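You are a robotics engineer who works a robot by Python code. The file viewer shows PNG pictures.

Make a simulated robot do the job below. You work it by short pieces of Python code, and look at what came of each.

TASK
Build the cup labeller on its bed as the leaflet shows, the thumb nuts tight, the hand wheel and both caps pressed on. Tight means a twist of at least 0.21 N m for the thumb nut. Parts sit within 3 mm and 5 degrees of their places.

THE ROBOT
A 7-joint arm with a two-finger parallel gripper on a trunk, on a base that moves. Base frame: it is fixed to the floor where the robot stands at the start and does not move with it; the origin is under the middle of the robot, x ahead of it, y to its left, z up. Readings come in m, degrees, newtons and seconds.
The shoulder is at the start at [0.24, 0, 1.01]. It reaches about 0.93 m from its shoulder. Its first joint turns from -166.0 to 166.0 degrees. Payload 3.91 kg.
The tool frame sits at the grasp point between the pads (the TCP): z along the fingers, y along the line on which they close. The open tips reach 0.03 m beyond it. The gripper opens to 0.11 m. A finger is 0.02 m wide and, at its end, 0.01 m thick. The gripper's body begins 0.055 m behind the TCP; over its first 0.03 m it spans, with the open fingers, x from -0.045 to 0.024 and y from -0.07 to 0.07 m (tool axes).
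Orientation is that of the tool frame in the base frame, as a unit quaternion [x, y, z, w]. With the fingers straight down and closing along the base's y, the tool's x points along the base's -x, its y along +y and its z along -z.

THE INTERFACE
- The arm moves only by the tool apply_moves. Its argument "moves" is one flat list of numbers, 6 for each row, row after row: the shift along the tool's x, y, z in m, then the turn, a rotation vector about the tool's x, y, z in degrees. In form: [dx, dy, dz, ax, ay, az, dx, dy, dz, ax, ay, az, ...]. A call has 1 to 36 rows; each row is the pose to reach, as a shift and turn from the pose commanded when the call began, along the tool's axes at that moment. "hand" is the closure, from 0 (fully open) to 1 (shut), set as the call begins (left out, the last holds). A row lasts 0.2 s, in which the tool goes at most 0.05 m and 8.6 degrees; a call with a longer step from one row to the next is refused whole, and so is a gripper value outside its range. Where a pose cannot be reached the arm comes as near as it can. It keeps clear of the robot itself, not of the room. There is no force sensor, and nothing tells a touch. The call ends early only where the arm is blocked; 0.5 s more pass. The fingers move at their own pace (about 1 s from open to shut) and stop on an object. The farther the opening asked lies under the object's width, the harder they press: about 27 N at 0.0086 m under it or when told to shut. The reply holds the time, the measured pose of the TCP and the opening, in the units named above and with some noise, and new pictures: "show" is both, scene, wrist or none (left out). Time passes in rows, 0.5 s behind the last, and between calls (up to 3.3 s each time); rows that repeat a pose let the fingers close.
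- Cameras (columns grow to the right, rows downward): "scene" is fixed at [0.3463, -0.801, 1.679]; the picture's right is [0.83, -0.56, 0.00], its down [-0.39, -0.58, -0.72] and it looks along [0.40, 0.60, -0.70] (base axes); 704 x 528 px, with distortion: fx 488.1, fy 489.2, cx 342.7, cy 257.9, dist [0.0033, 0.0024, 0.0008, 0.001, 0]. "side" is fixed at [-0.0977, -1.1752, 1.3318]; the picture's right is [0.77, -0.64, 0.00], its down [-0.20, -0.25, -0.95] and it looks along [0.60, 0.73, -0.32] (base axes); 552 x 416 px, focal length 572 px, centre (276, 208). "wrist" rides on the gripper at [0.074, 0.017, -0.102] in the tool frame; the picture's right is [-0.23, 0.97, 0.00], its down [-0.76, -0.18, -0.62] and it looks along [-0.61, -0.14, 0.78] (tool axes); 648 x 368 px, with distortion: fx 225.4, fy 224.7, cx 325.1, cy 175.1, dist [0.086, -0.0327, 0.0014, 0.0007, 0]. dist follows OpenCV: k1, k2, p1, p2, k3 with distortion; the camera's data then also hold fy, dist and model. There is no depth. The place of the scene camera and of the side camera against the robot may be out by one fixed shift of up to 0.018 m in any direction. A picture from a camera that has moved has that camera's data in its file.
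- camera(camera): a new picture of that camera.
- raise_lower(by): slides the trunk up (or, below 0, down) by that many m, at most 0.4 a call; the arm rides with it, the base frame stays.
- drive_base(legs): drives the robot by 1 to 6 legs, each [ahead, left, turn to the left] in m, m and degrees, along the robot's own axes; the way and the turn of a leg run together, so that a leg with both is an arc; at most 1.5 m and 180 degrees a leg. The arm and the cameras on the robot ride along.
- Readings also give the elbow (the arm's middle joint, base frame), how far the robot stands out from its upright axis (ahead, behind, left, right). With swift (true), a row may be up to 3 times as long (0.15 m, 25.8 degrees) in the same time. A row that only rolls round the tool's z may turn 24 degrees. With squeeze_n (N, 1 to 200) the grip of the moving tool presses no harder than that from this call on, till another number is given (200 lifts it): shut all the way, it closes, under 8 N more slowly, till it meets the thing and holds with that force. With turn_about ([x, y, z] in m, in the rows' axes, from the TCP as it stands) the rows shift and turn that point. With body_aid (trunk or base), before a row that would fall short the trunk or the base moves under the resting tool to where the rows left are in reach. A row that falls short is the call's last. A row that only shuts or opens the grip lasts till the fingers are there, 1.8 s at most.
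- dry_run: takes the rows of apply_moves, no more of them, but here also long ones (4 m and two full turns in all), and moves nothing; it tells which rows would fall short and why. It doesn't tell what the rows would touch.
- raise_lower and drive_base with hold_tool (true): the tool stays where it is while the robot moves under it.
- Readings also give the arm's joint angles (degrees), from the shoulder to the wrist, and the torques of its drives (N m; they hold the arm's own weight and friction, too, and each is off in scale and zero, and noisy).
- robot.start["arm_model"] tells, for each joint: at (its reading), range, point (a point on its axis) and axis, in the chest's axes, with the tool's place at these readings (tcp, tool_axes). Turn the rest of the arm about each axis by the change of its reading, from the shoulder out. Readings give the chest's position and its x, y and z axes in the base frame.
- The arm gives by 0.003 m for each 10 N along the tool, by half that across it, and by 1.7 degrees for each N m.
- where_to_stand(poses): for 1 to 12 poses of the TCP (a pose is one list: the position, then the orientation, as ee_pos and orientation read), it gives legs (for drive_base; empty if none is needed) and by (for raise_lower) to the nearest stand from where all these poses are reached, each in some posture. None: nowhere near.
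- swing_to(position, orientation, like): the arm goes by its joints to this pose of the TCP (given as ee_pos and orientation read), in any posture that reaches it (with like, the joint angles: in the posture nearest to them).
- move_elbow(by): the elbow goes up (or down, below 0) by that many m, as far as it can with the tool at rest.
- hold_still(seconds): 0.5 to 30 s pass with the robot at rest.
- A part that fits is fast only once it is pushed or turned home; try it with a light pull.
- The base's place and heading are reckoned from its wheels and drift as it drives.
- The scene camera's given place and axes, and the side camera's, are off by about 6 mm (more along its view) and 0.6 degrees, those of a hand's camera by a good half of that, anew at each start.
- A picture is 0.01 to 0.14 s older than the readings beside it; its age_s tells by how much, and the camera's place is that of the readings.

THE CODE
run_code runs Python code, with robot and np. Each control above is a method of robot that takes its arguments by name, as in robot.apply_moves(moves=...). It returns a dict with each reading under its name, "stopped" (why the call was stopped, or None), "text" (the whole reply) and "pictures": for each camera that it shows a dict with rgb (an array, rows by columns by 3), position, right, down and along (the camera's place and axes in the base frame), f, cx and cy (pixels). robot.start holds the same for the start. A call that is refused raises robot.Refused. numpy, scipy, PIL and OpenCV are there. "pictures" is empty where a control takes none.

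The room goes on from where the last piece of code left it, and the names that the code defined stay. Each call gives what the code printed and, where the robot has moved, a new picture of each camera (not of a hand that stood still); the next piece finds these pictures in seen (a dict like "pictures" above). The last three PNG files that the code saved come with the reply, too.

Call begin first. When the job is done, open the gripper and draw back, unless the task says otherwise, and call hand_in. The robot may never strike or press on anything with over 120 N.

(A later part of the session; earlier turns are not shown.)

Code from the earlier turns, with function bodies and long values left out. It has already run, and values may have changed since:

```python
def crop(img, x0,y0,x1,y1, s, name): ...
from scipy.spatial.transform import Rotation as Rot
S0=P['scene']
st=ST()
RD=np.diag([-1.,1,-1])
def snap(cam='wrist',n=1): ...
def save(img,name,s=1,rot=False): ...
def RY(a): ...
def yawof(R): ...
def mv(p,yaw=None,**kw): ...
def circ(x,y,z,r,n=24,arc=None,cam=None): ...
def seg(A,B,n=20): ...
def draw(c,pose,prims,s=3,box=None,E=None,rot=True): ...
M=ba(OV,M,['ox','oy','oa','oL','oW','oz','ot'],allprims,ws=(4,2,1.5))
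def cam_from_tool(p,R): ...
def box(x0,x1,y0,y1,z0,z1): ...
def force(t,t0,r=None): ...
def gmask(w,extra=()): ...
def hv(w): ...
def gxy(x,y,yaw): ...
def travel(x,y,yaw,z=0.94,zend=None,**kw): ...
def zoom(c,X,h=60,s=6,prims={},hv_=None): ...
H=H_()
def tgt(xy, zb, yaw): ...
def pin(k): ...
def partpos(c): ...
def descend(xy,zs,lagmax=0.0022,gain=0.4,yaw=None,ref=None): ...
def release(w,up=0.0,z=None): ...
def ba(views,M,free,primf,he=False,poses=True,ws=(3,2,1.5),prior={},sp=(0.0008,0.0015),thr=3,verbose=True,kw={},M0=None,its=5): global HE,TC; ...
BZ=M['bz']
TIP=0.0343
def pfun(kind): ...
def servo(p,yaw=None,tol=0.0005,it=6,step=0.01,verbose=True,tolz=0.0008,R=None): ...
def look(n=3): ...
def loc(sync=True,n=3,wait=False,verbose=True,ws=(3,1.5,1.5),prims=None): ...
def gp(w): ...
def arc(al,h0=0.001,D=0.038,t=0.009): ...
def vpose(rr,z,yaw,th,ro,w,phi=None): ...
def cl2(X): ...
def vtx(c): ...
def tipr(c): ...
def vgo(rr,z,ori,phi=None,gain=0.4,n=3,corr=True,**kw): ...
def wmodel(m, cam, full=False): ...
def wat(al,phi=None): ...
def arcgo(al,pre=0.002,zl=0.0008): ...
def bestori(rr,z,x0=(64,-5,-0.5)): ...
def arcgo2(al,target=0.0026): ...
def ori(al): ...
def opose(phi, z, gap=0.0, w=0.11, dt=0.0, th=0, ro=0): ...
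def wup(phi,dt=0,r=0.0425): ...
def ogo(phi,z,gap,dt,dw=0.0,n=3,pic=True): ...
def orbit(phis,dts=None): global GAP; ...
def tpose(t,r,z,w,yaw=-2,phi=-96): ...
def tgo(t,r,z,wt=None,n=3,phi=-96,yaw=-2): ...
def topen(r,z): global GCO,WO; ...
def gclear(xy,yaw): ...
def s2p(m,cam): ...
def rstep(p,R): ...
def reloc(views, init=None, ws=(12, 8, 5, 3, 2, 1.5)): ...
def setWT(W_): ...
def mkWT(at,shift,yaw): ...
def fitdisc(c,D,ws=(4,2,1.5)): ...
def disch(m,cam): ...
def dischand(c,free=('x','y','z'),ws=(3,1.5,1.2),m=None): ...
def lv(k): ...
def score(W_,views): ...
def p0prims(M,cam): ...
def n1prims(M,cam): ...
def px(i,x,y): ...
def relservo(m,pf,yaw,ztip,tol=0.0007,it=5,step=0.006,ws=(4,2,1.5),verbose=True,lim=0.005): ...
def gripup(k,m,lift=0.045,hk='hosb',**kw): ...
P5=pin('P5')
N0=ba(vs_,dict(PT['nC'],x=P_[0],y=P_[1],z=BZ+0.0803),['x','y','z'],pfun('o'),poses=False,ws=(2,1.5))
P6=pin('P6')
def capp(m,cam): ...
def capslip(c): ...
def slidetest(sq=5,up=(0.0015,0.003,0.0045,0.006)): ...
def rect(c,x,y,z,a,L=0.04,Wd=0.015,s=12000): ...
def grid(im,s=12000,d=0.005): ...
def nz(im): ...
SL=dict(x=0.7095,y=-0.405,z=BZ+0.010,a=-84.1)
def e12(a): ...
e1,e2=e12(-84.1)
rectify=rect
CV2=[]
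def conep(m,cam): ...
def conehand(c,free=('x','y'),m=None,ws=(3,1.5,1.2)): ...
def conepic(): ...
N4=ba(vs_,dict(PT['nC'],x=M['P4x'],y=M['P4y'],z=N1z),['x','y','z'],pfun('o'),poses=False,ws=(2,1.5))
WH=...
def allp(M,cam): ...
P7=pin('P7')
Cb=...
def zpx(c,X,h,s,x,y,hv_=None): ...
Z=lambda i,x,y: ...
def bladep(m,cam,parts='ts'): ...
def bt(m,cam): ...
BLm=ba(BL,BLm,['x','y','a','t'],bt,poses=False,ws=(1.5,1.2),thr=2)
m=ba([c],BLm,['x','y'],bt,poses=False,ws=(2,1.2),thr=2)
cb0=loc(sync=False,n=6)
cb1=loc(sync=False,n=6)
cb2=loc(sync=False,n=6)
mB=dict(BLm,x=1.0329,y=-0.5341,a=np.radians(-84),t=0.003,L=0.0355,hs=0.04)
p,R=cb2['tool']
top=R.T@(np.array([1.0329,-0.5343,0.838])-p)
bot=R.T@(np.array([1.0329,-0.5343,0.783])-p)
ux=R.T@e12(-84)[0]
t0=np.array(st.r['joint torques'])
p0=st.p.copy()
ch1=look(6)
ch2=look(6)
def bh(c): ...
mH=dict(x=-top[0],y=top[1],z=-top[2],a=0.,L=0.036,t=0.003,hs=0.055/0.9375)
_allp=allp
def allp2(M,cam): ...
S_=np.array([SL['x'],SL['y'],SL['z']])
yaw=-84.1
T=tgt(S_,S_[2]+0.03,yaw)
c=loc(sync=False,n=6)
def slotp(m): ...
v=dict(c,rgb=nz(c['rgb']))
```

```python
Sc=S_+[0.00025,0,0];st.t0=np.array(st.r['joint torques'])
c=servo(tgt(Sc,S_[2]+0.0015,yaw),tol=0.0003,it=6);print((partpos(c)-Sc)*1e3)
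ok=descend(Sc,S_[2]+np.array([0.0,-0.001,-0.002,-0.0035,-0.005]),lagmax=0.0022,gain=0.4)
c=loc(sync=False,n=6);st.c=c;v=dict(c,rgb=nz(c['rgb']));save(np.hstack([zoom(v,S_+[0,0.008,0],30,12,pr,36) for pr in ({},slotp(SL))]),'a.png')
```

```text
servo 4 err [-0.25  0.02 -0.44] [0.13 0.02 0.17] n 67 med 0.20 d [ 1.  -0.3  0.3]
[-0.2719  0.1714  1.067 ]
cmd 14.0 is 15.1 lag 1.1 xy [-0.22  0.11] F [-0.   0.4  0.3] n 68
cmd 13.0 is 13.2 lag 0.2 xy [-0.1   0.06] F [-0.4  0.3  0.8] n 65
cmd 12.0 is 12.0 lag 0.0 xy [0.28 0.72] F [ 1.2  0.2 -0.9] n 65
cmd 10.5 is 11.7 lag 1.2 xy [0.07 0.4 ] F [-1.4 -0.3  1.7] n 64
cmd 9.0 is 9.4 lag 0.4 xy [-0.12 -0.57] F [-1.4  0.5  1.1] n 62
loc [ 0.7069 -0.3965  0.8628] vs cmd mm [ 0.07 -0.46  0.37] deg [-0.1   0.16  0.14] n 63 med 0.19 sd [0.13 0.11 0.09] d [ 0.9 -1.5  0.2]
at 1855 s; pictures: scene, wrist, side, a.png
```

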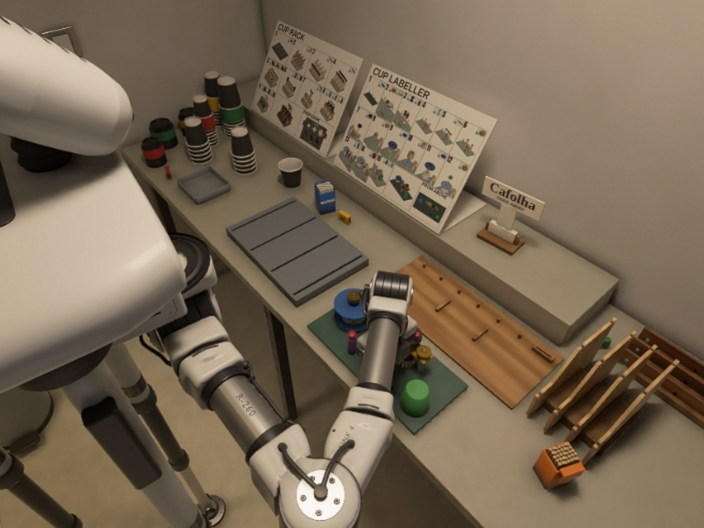

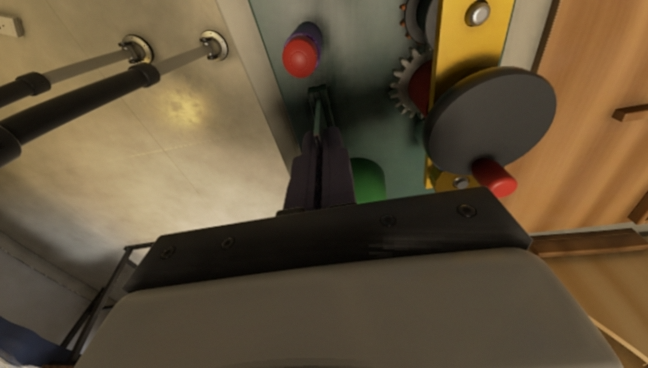

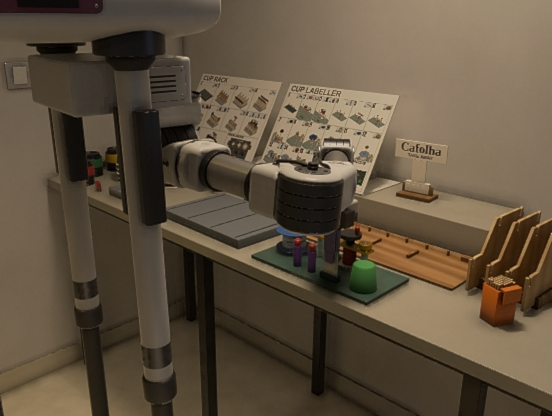

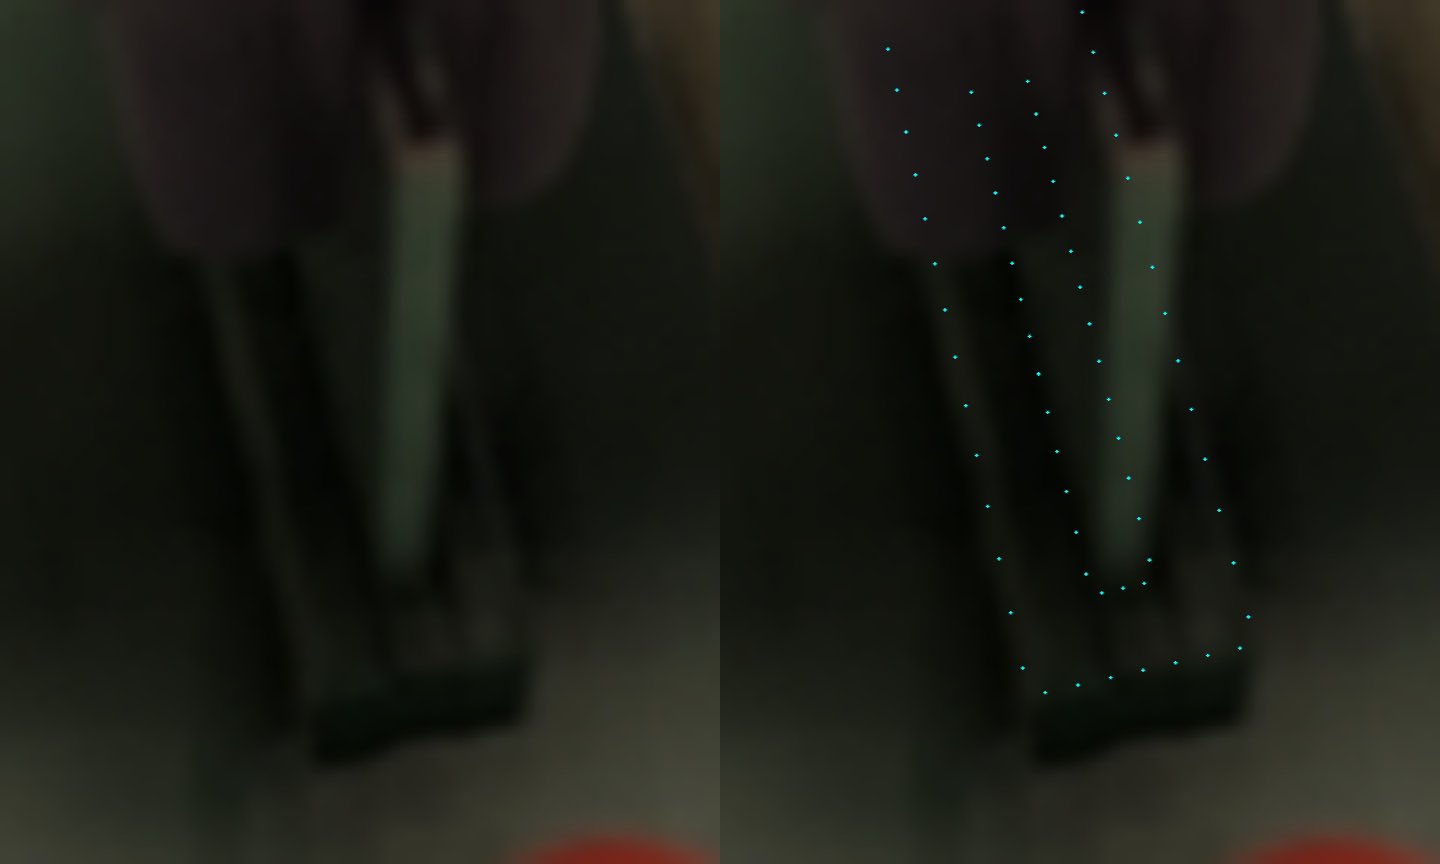

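```python
ok=descend(Sc,BZ+np.array([0.0065,0.004,0.002,0.0005,-0.0007,-0.0017,-0.0027,-0.0037]),lagmax=0.0024,gain=0.3)
q=partpos(st.c);print((q-[*S_[:2],BZ])*1e3,np.degrees(Rot.from_matrix(st.c['tool'][1]@RY(yaw).T).as_rotvec()))
if q[2]-BZ<0.002:
    mv(st.p+[0,0,0.0017],quiet=True);mv(st.p,hand=hv(0.010),hold=3,quiet=True);release(0.026);c=loc(n=4)
    mv(st.p+[0,0,0.035],step=0.008,quiet=True);mv([st.p[0],st.p[1],0.94],step=0.015);cF=loc(n=6)
    mF=dict(x=S_[0],y=S_[1],z=BZ+0.055,a=np.radians(-84.1),L=0.036,t=0.003,hs=0.04)
    v=dict(cF,rgb=nz(cF['rgb']));save(np.hstack([zoom(v,S_+[0,0,0.02],35,10,pr,45) for pr in ({},bladep(mF,None))]),'a.png')
```

```text
cmd 6.5 is 7.8 lag 1.3 xy [-0.13 -0.25] F [ 0.9 -1.4  0.2] n 60
cmd 4.0 is 5.9 lag 1.9 xy [-0.27 -0.01] F [ 1.4 -0.5 -0.4] n 61
cmd 2.0 is 3.5 lag 1.5 xy [-0.27 -0.62] F [-1.7 -0.6  0.6] n 62
cmd 0.5 is 1.8 lag 1.3 xy [-0.19 -0.66] F [ 0.1 -1.   0.3] n 58
cmd -0.7 is 1.0 lag 1.7 xy [-0.29 -0.41] F [-3.3 -1.5  0.2] n 57
cmd -1.7 is 0.4 lag 2.1 xy [-0.28 -0.29] F [-0.1 -1.3  0.8] n 56
cmd -2.7 is -0.8 lag 1.9 xy [-0.39 -0.15] F [ 0.8 -1.9  0.9] n 55
cmd -3.7 is -1.2 lag 2.5 xy [-0.44  0.06] F [-3.2 -1.3  6.3] n 57
BLOCKED
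[-0.1883  0.0628 -1.1999] [-0.3551  0.3557 -0.0583]
t 1862.1 p [ 0.7074 -0.3958  0.852 ] err mm [0.5 0.3 0.5] deg [-0.1  0.2  0.1] w 0.0258 q [90.6, 88.2, -96.0, 135.4, -95.6, 87.2, -51.5] 
loc [ 0.7074 -0.3958  0.8522] vs cmd mm [0.51 0.22 0.77] deg [-0.24 -0.03 -0.01] n 57 med 0.17 sd [0.11 0.1  0.08] d [ 0.6 -0.3  0.5]
t 1864.8 p [ 0.708  -0.3952  0.9392] err mm [ 0.6  0.7 -0.8] deg [-0.1  0.1  0.1] w 0.0258 q [90.5, 92.8, -83.0, 135.1, -83.1, 93.1, -51.7] 
loc [ 0.7083 -0.3963  0.94  ] vs cmd mm [ 0.91 -0.49 -0.  ] deg [-0.12 -0.13  0.03] n 129 med 0.17 sd [0.12 0.16 0.16] d [ 0.3 -2.4  0.6]
at 1865 s; pictures: scene, wrist, side, a.png
```

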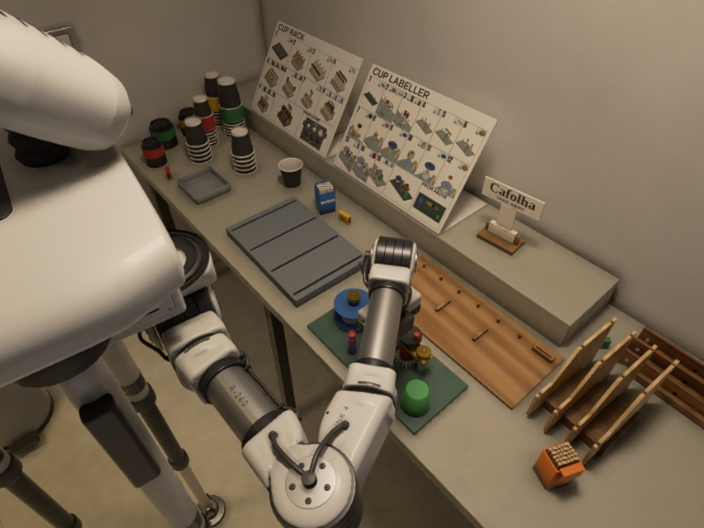

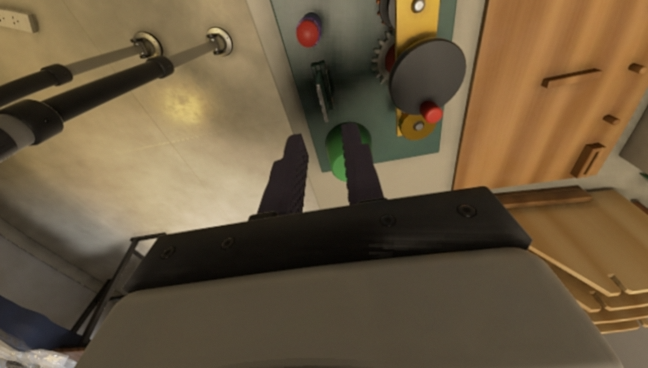

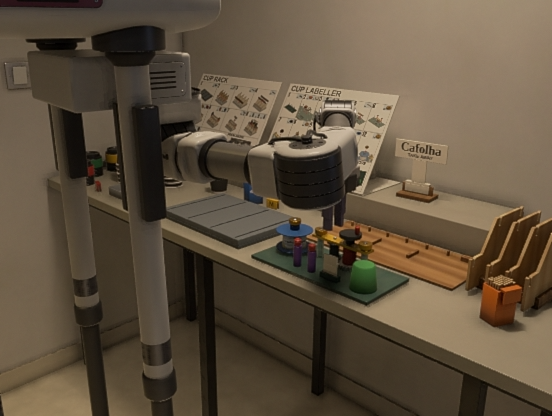

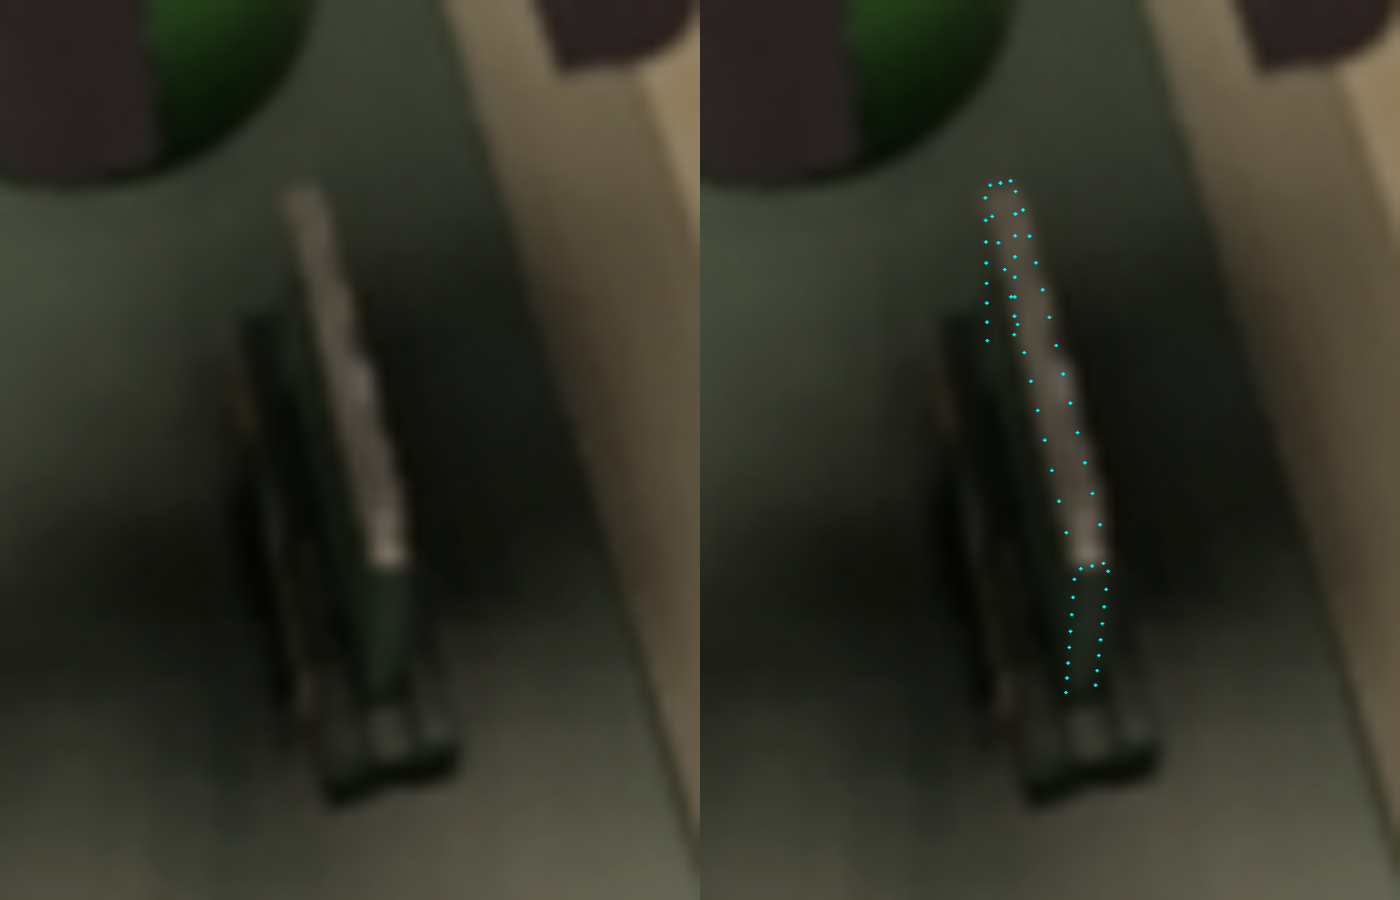

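```python
mv([0.745,-0.42,1.04],-84,hand=hv(0.10),step=0.025);st.mask=gmask(st.r['width']);cT=loc(n=6,ws=(4,2.5,1.5,1.5))
im=rectify(cT,0.745,-0.345,BZ+0.07,-84.1,L=0.2,Wd=0.11,s=4000);save(nz(im),'a.png')
v=CV2[0];crop(v['rgb'],440,20,630,220,5,'b.png');v=CV2[1];crop(v['rgb'],440,60,648,260,5,'c.png')
```

```text
t 1866.4 p [ 0.7418 -0.4208  1.0383] err mm [-3.2 -0.8 -1.7] deg [ 0.1  0.2 -0. ] w 0.1004 q [88.0, 102.1, -72.9, 123.0, -70.3, 97.5, -58.4] 
loc [ 0.7425 -0.4201  1.0376] vs cmd mm [-2.52 -0.15 -2.44] deg [-0.02  0.11 -0.06] n 136 med 0.15 sd [0.22 0.27 0.24] d [ 0.3  0.1 -0. ]
at 1866 s; pictures: scene, wrist, side, a.png, b.png, c.png
```

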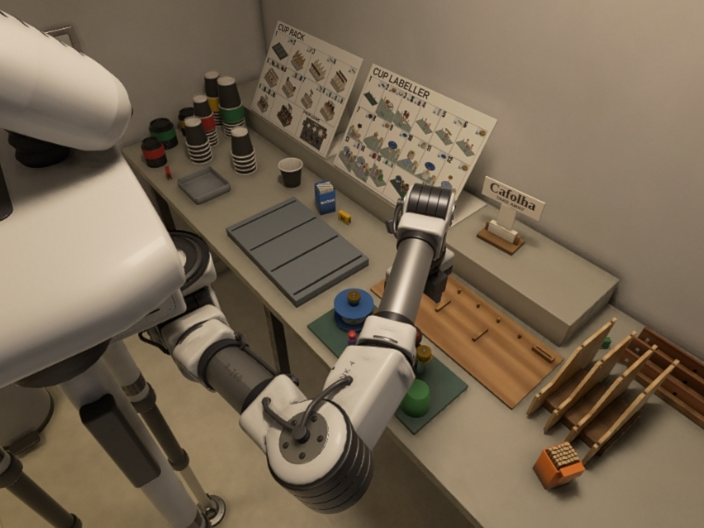

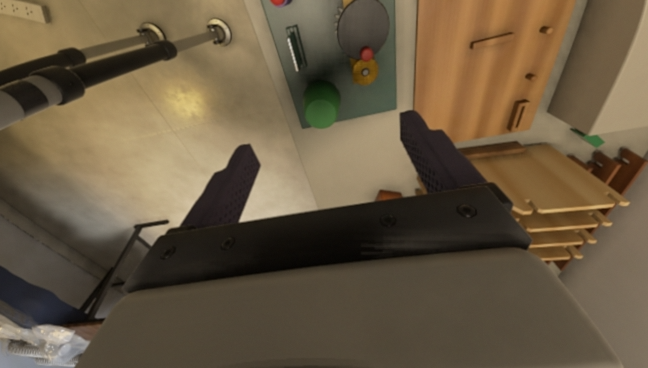

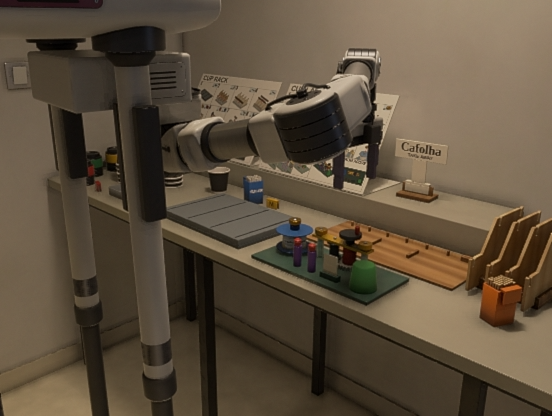

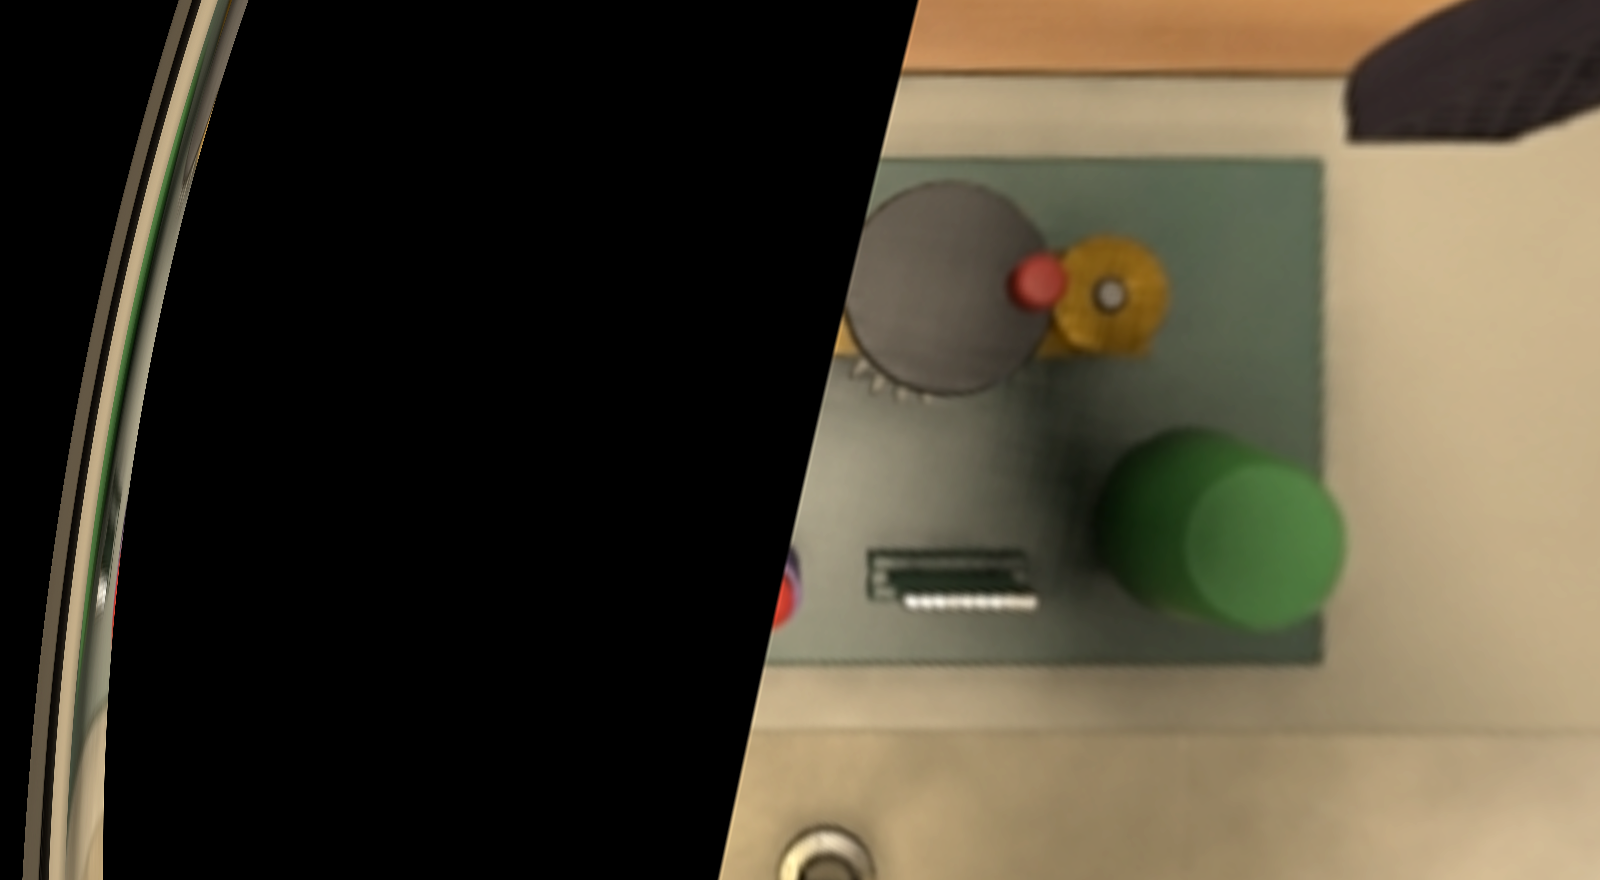

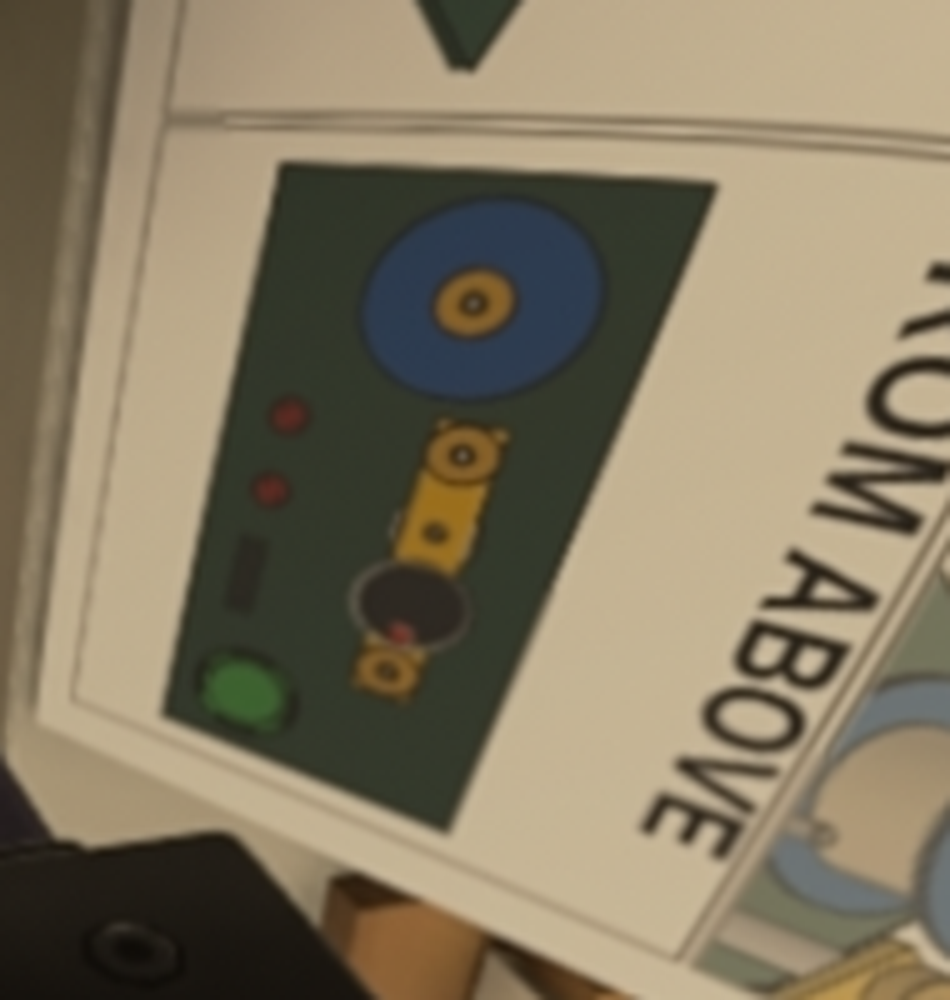

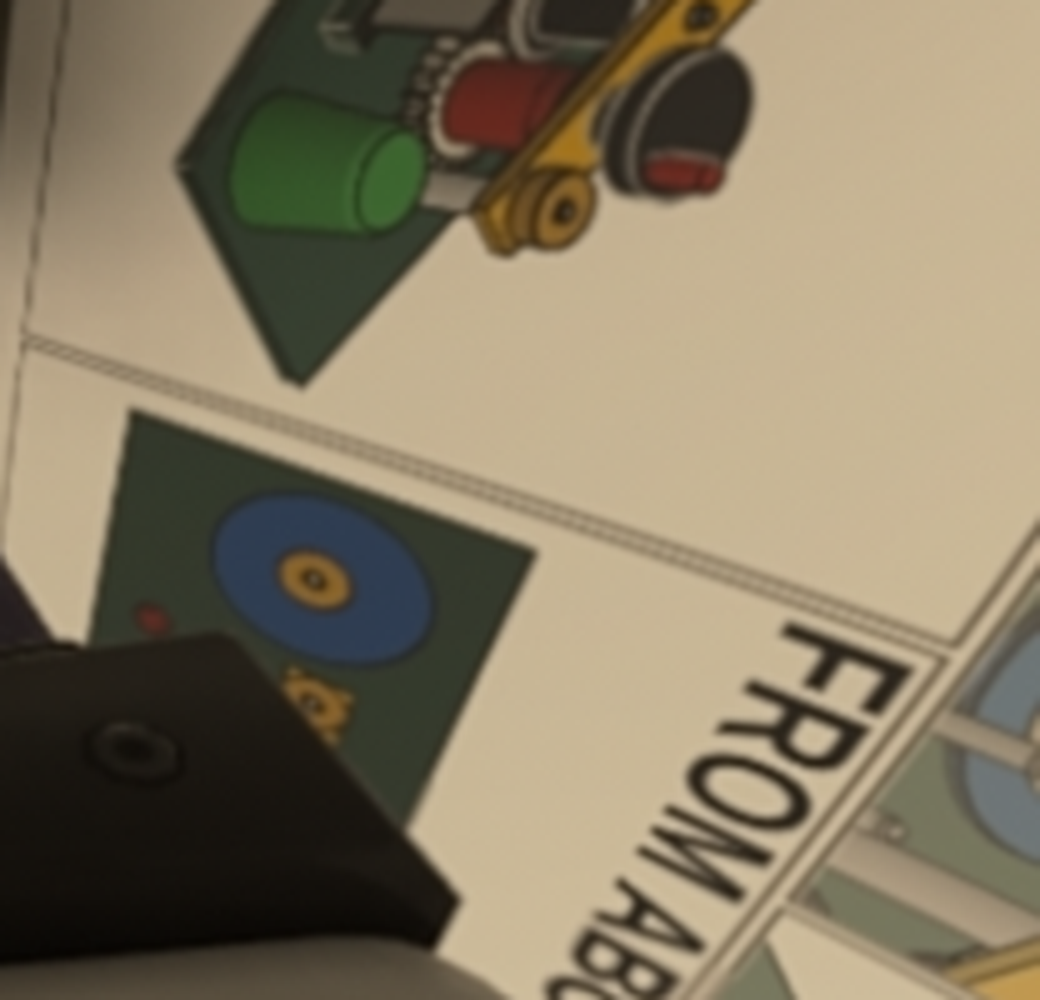

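```python
FV=[cT]
for p,yw in (([0.745,-0.33,1.0],-84),([0.745,-0.26,1.0],-84),([0.72,-0.33,0.99],-10),([0.72,-0.42,0.99],-15)):
    mv(p,yw,quiet=True,step=0.03);FV.append(loc(n=6,ws=(4,2.5,1.5,1.5),verbose=False))
def rep(nm,m,P,vs,kind='o'):
    m=ba(vs,m,['x','y','z'],pfun(kind),poses=False,ws=(3,2,1.5),verbose=False);print(nm,'dx dy %.1f %.1f  top %.1f  n %d med %.2f'%((m['x']-P[0])*1e3,(m['y']-P[1])*1e3,(m['z']-BZ)*1e3,ba.n,ba.med));return m
w_=rep('wheel',WH,pin('P3'),FV,'f');q=np.array([w_['x'],w_['y'],0])+0.019*e1
kn=rep('knob',dict(x=q[0],y=q[1],z=BZ+0.101,r=0.0055,H=0.02),q,FV);print('knob angle vs bed axis',np.degrees(np.arctan2(kn['y']-w_['y'],kn['x']-w_['x']))+84.1)
rep('nut0',N0,pin('P0'),FV);rep('nut1',dict(N4,x=M['P1x'],y=M['P1y']),pin('P1'),FV);rep('nut4',N4,pin('P4'),FV)
for nm,P in (('cap5',P5),('cap6',P6)): rep(nm,dict(x=P[0],y=P[1],z=BZ+0.0627,r=0.0079,H=0.01),P,FV)
rep('cone',Cb,P7,[FV[0],FV[3],FV[4]])
b_=ba([FV[0],FV[3],FV[4],cF],mF,['x','y','a'],bt,poses=False,ws=(2,1.5),thr=2);d=np.array([b_['x'],b_['y'],0])-S_;print('blade top off',d@e1*1e3,d@e2*1e3,np.degrees(b_['a'])+84.1)
save(np.vstack([draw(v,v['pose'],{},2) for v in FV[2:]]),'a.png')
```

```text
wheel dx dy 0.4 -0.3  top 82.3  n 76 med 0.19
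knob dx dy -0.3 1.0  top 101.4  n 143 med 0.17
knob angle vs bed axis -0.7034624590066585
nut0 dx dy 0.2 0.0  top 79.4  n 89 med 0.10
nut1 dx dy 0.0 -0.1  top 70.3  n 126 med 0.12
nut4 dx dy -0.0 0.0  top 70.0  n 135 med 0.15
cap5 dx dy 0.2 0.0  top 62.7  n 104 med 0.18
cap6 dx dy 0.1 0.1  top 62.4  n 134 med 0.19
cone dx dy 0.4 0.0  top 54.1  n 89 med 0.17
n 107 med px 0.16 x=0.7067(0.04) y=-0.3948(0.11) a=-1.4690(3.84)
blade top off 0.16580667382492623 0.15113616401733398 -0.06908720364434373
at 1872 s; pictures: scene, wrist, side, a.png
```

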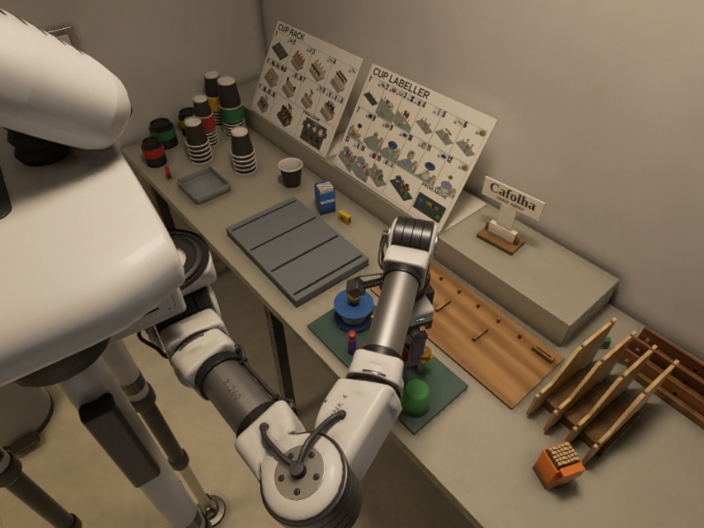

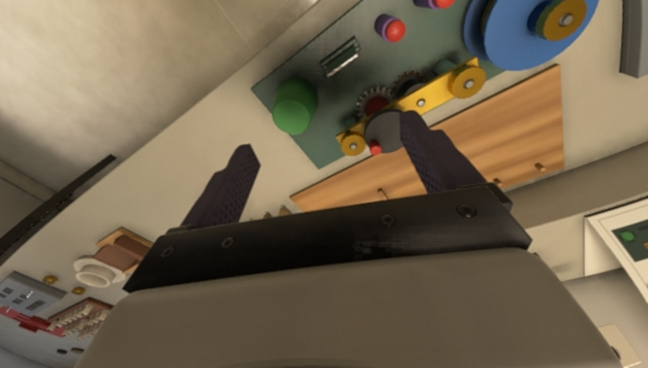

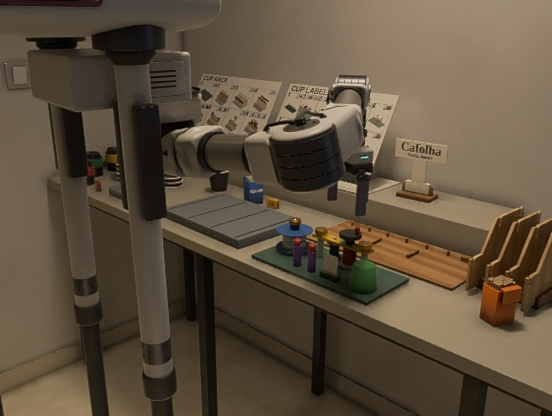

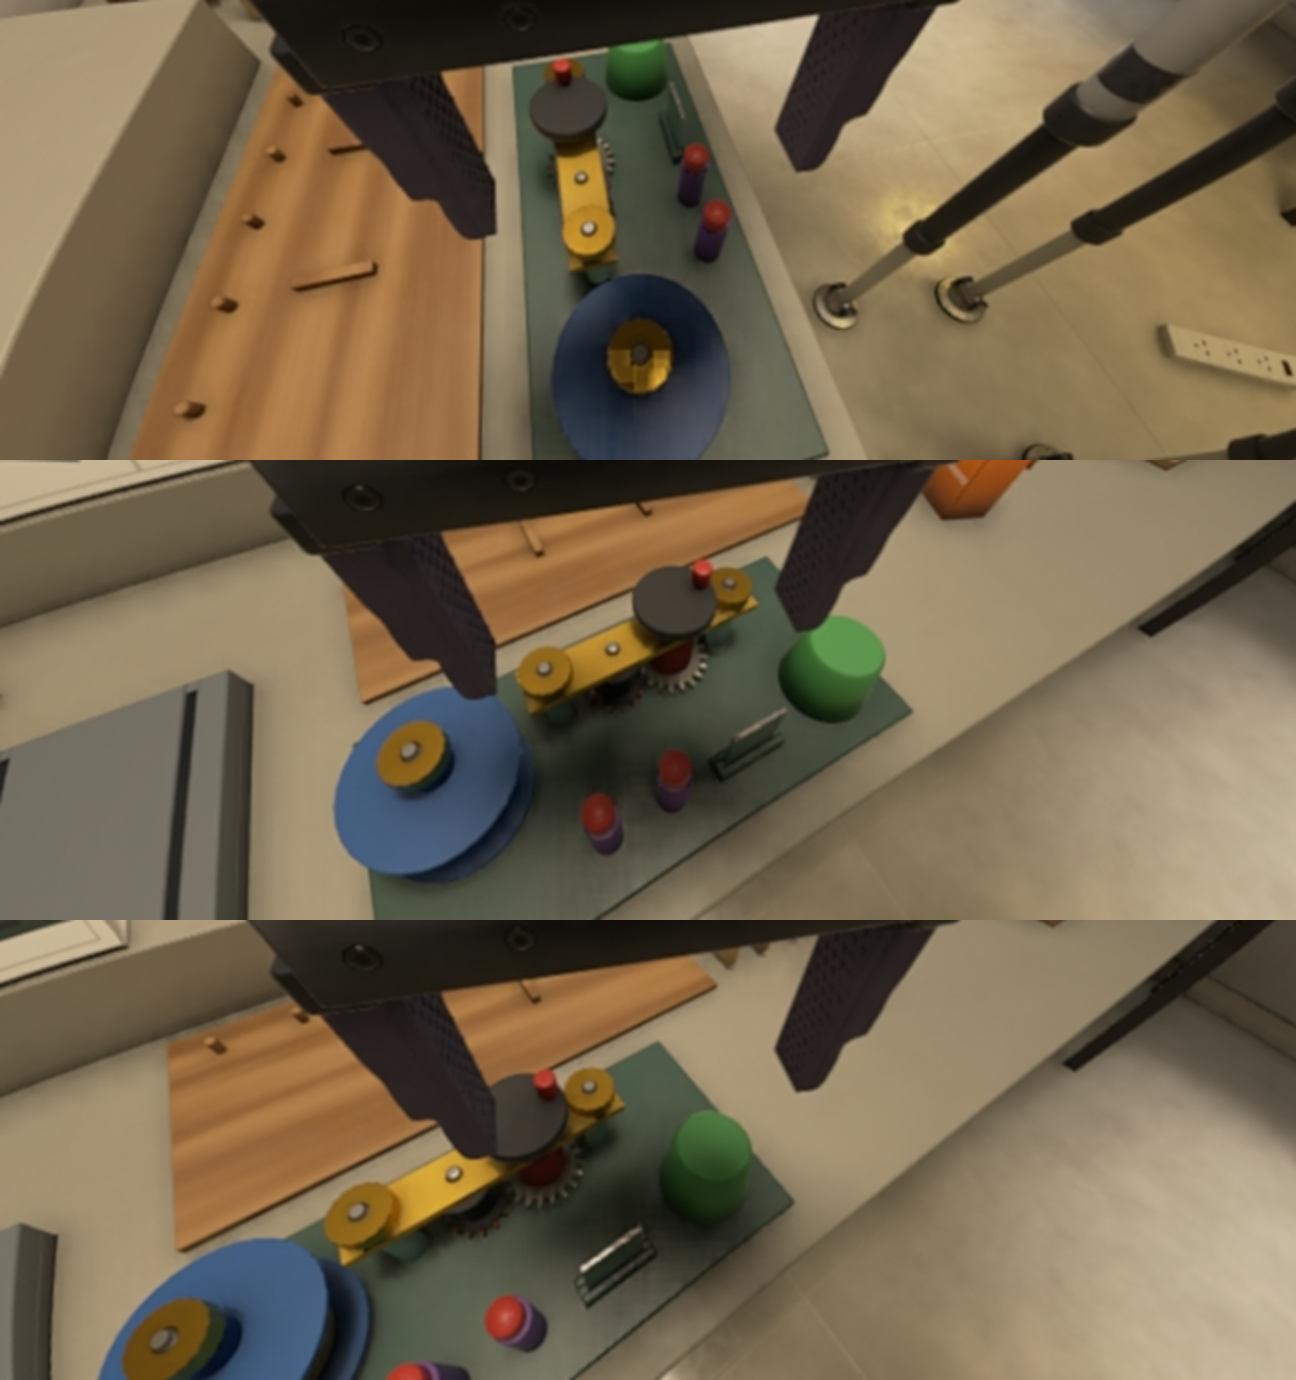

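```python
mv([0.72,-0.36,1.08],-30,hand=0,step=0.03,squeeze_n=200)
r=robot.drive_base(legs=[[-0.22,0,0]]);st.r=r;print(r['stopped'],r['ee_pos'],r['width'])
robot.hold_still(seconds=3)
s=snap('side',n=6);sc=snap('scene',n=6)
crop(s['rgb'],240,190,420,310,7,'a.png');crop(sc['rgb'],290,260,500,440,5,'b.png')
save(np.hstack([S0['rgb'],sc['rgb']]),'c.png')
```

```text
t 1873.6 p [ 0.7203 -0.3603  1.0813] err mm [ 0.3 -0.3  1.3] deg [-0.  0.  0.] w 0.1099 q [85.2, 107.2, -65.6, 127.0, -61.4, 98.0, -103.1] 
None [0.5127, -0.3605, 1.0806] 0.1099
at 1879 s; pictures: scene, wrist, side, a.png, b.png, c.png
```

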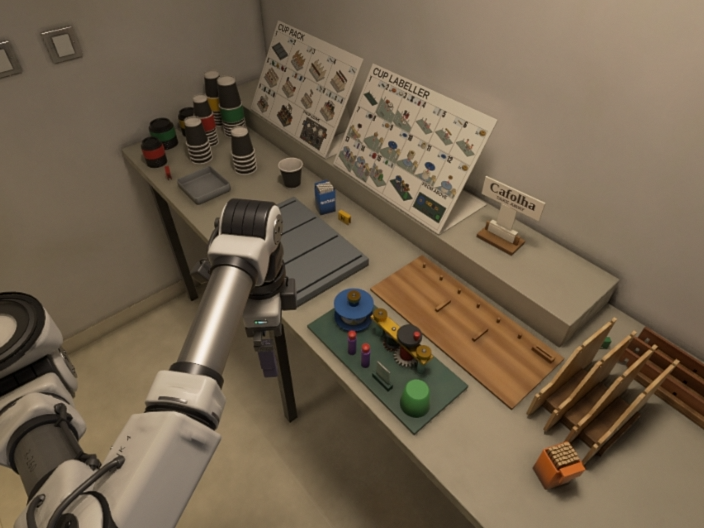

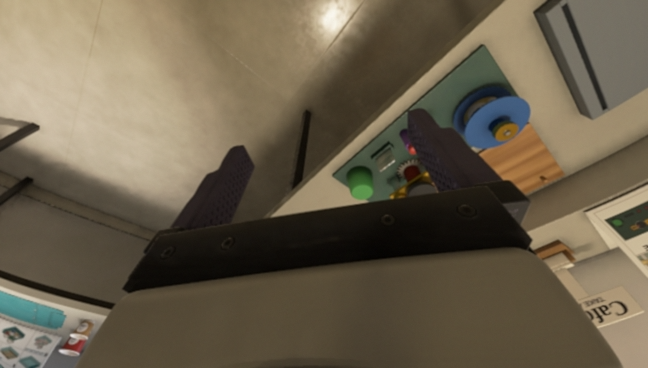

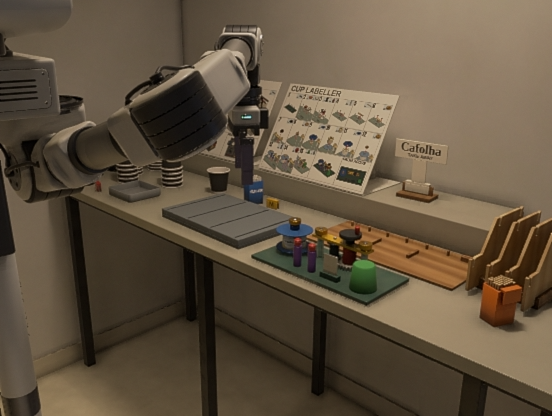

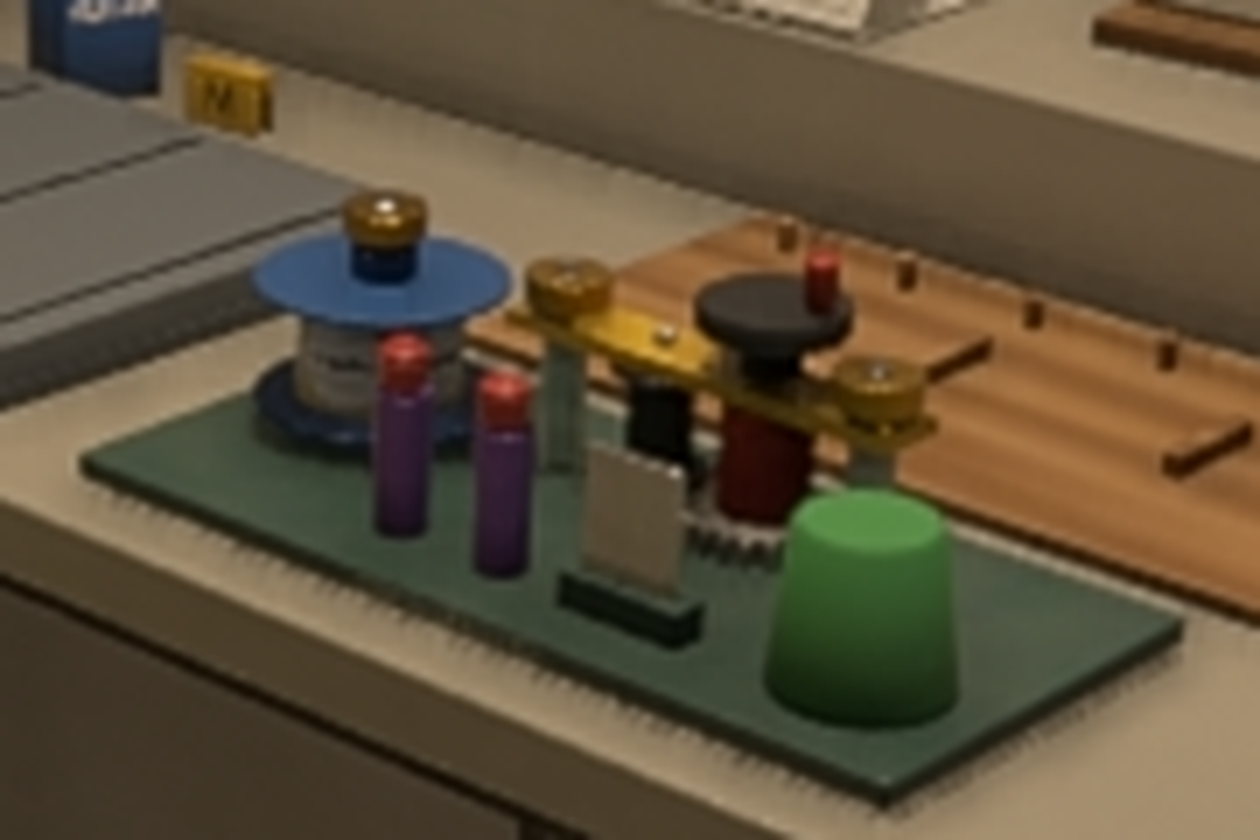

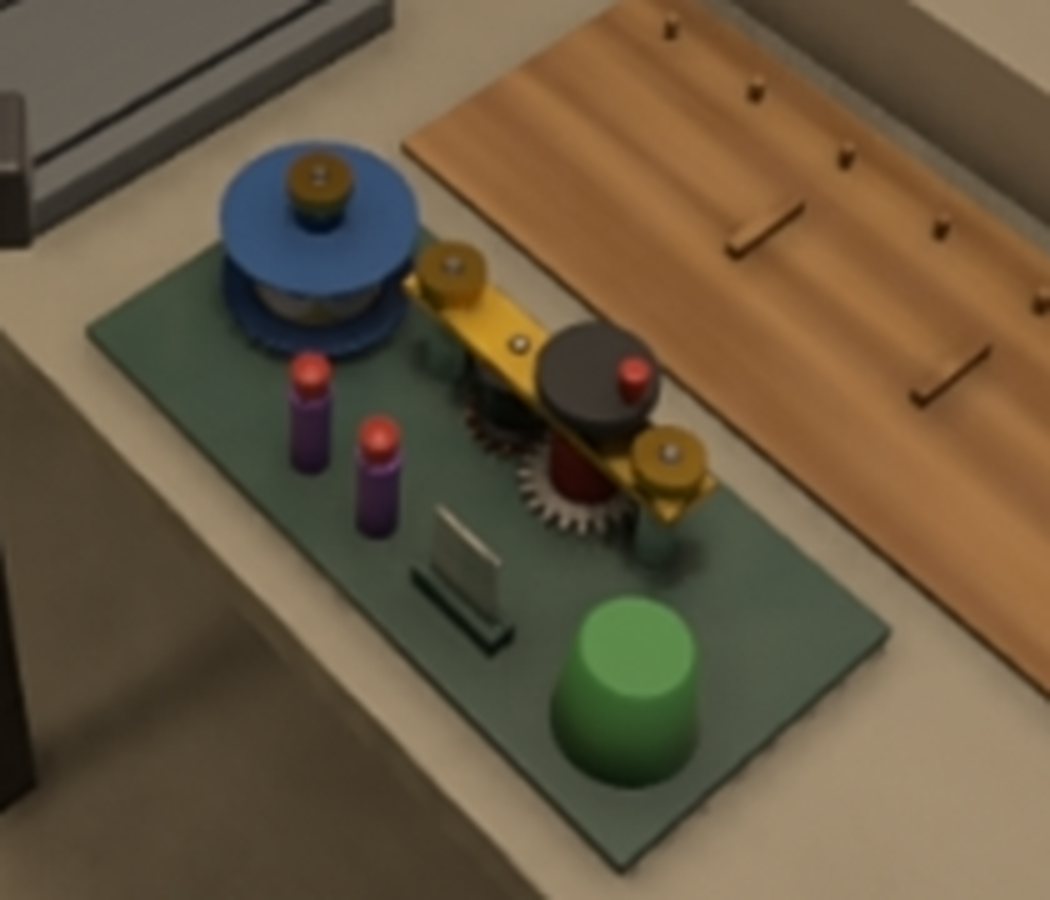

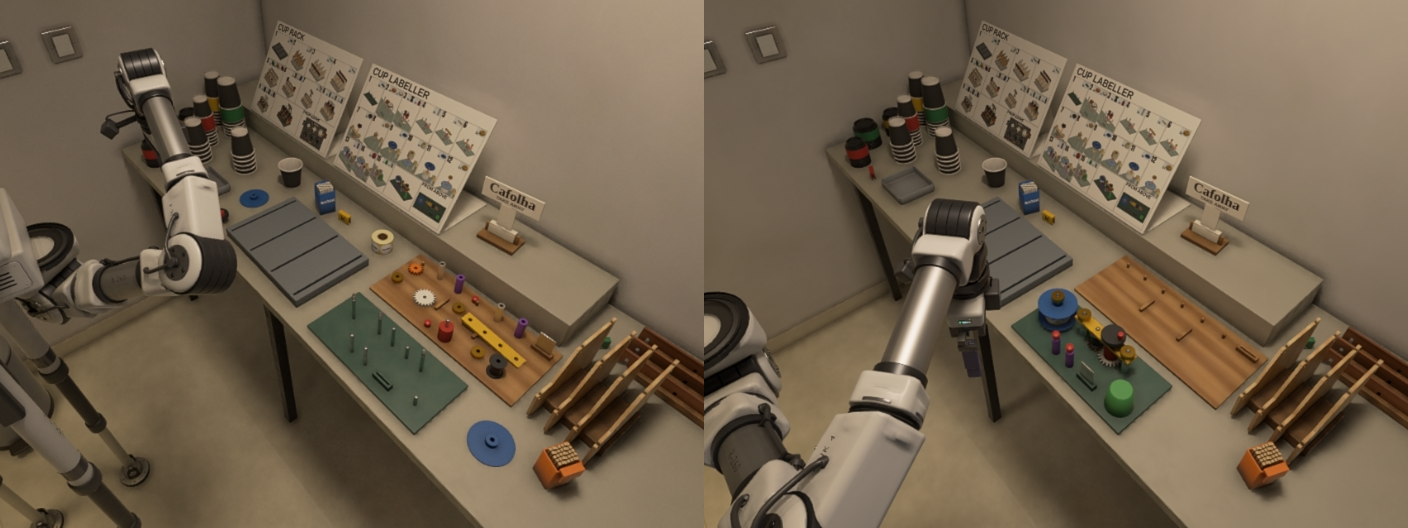

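Request:
hand_in()

```text
Handed in.
```

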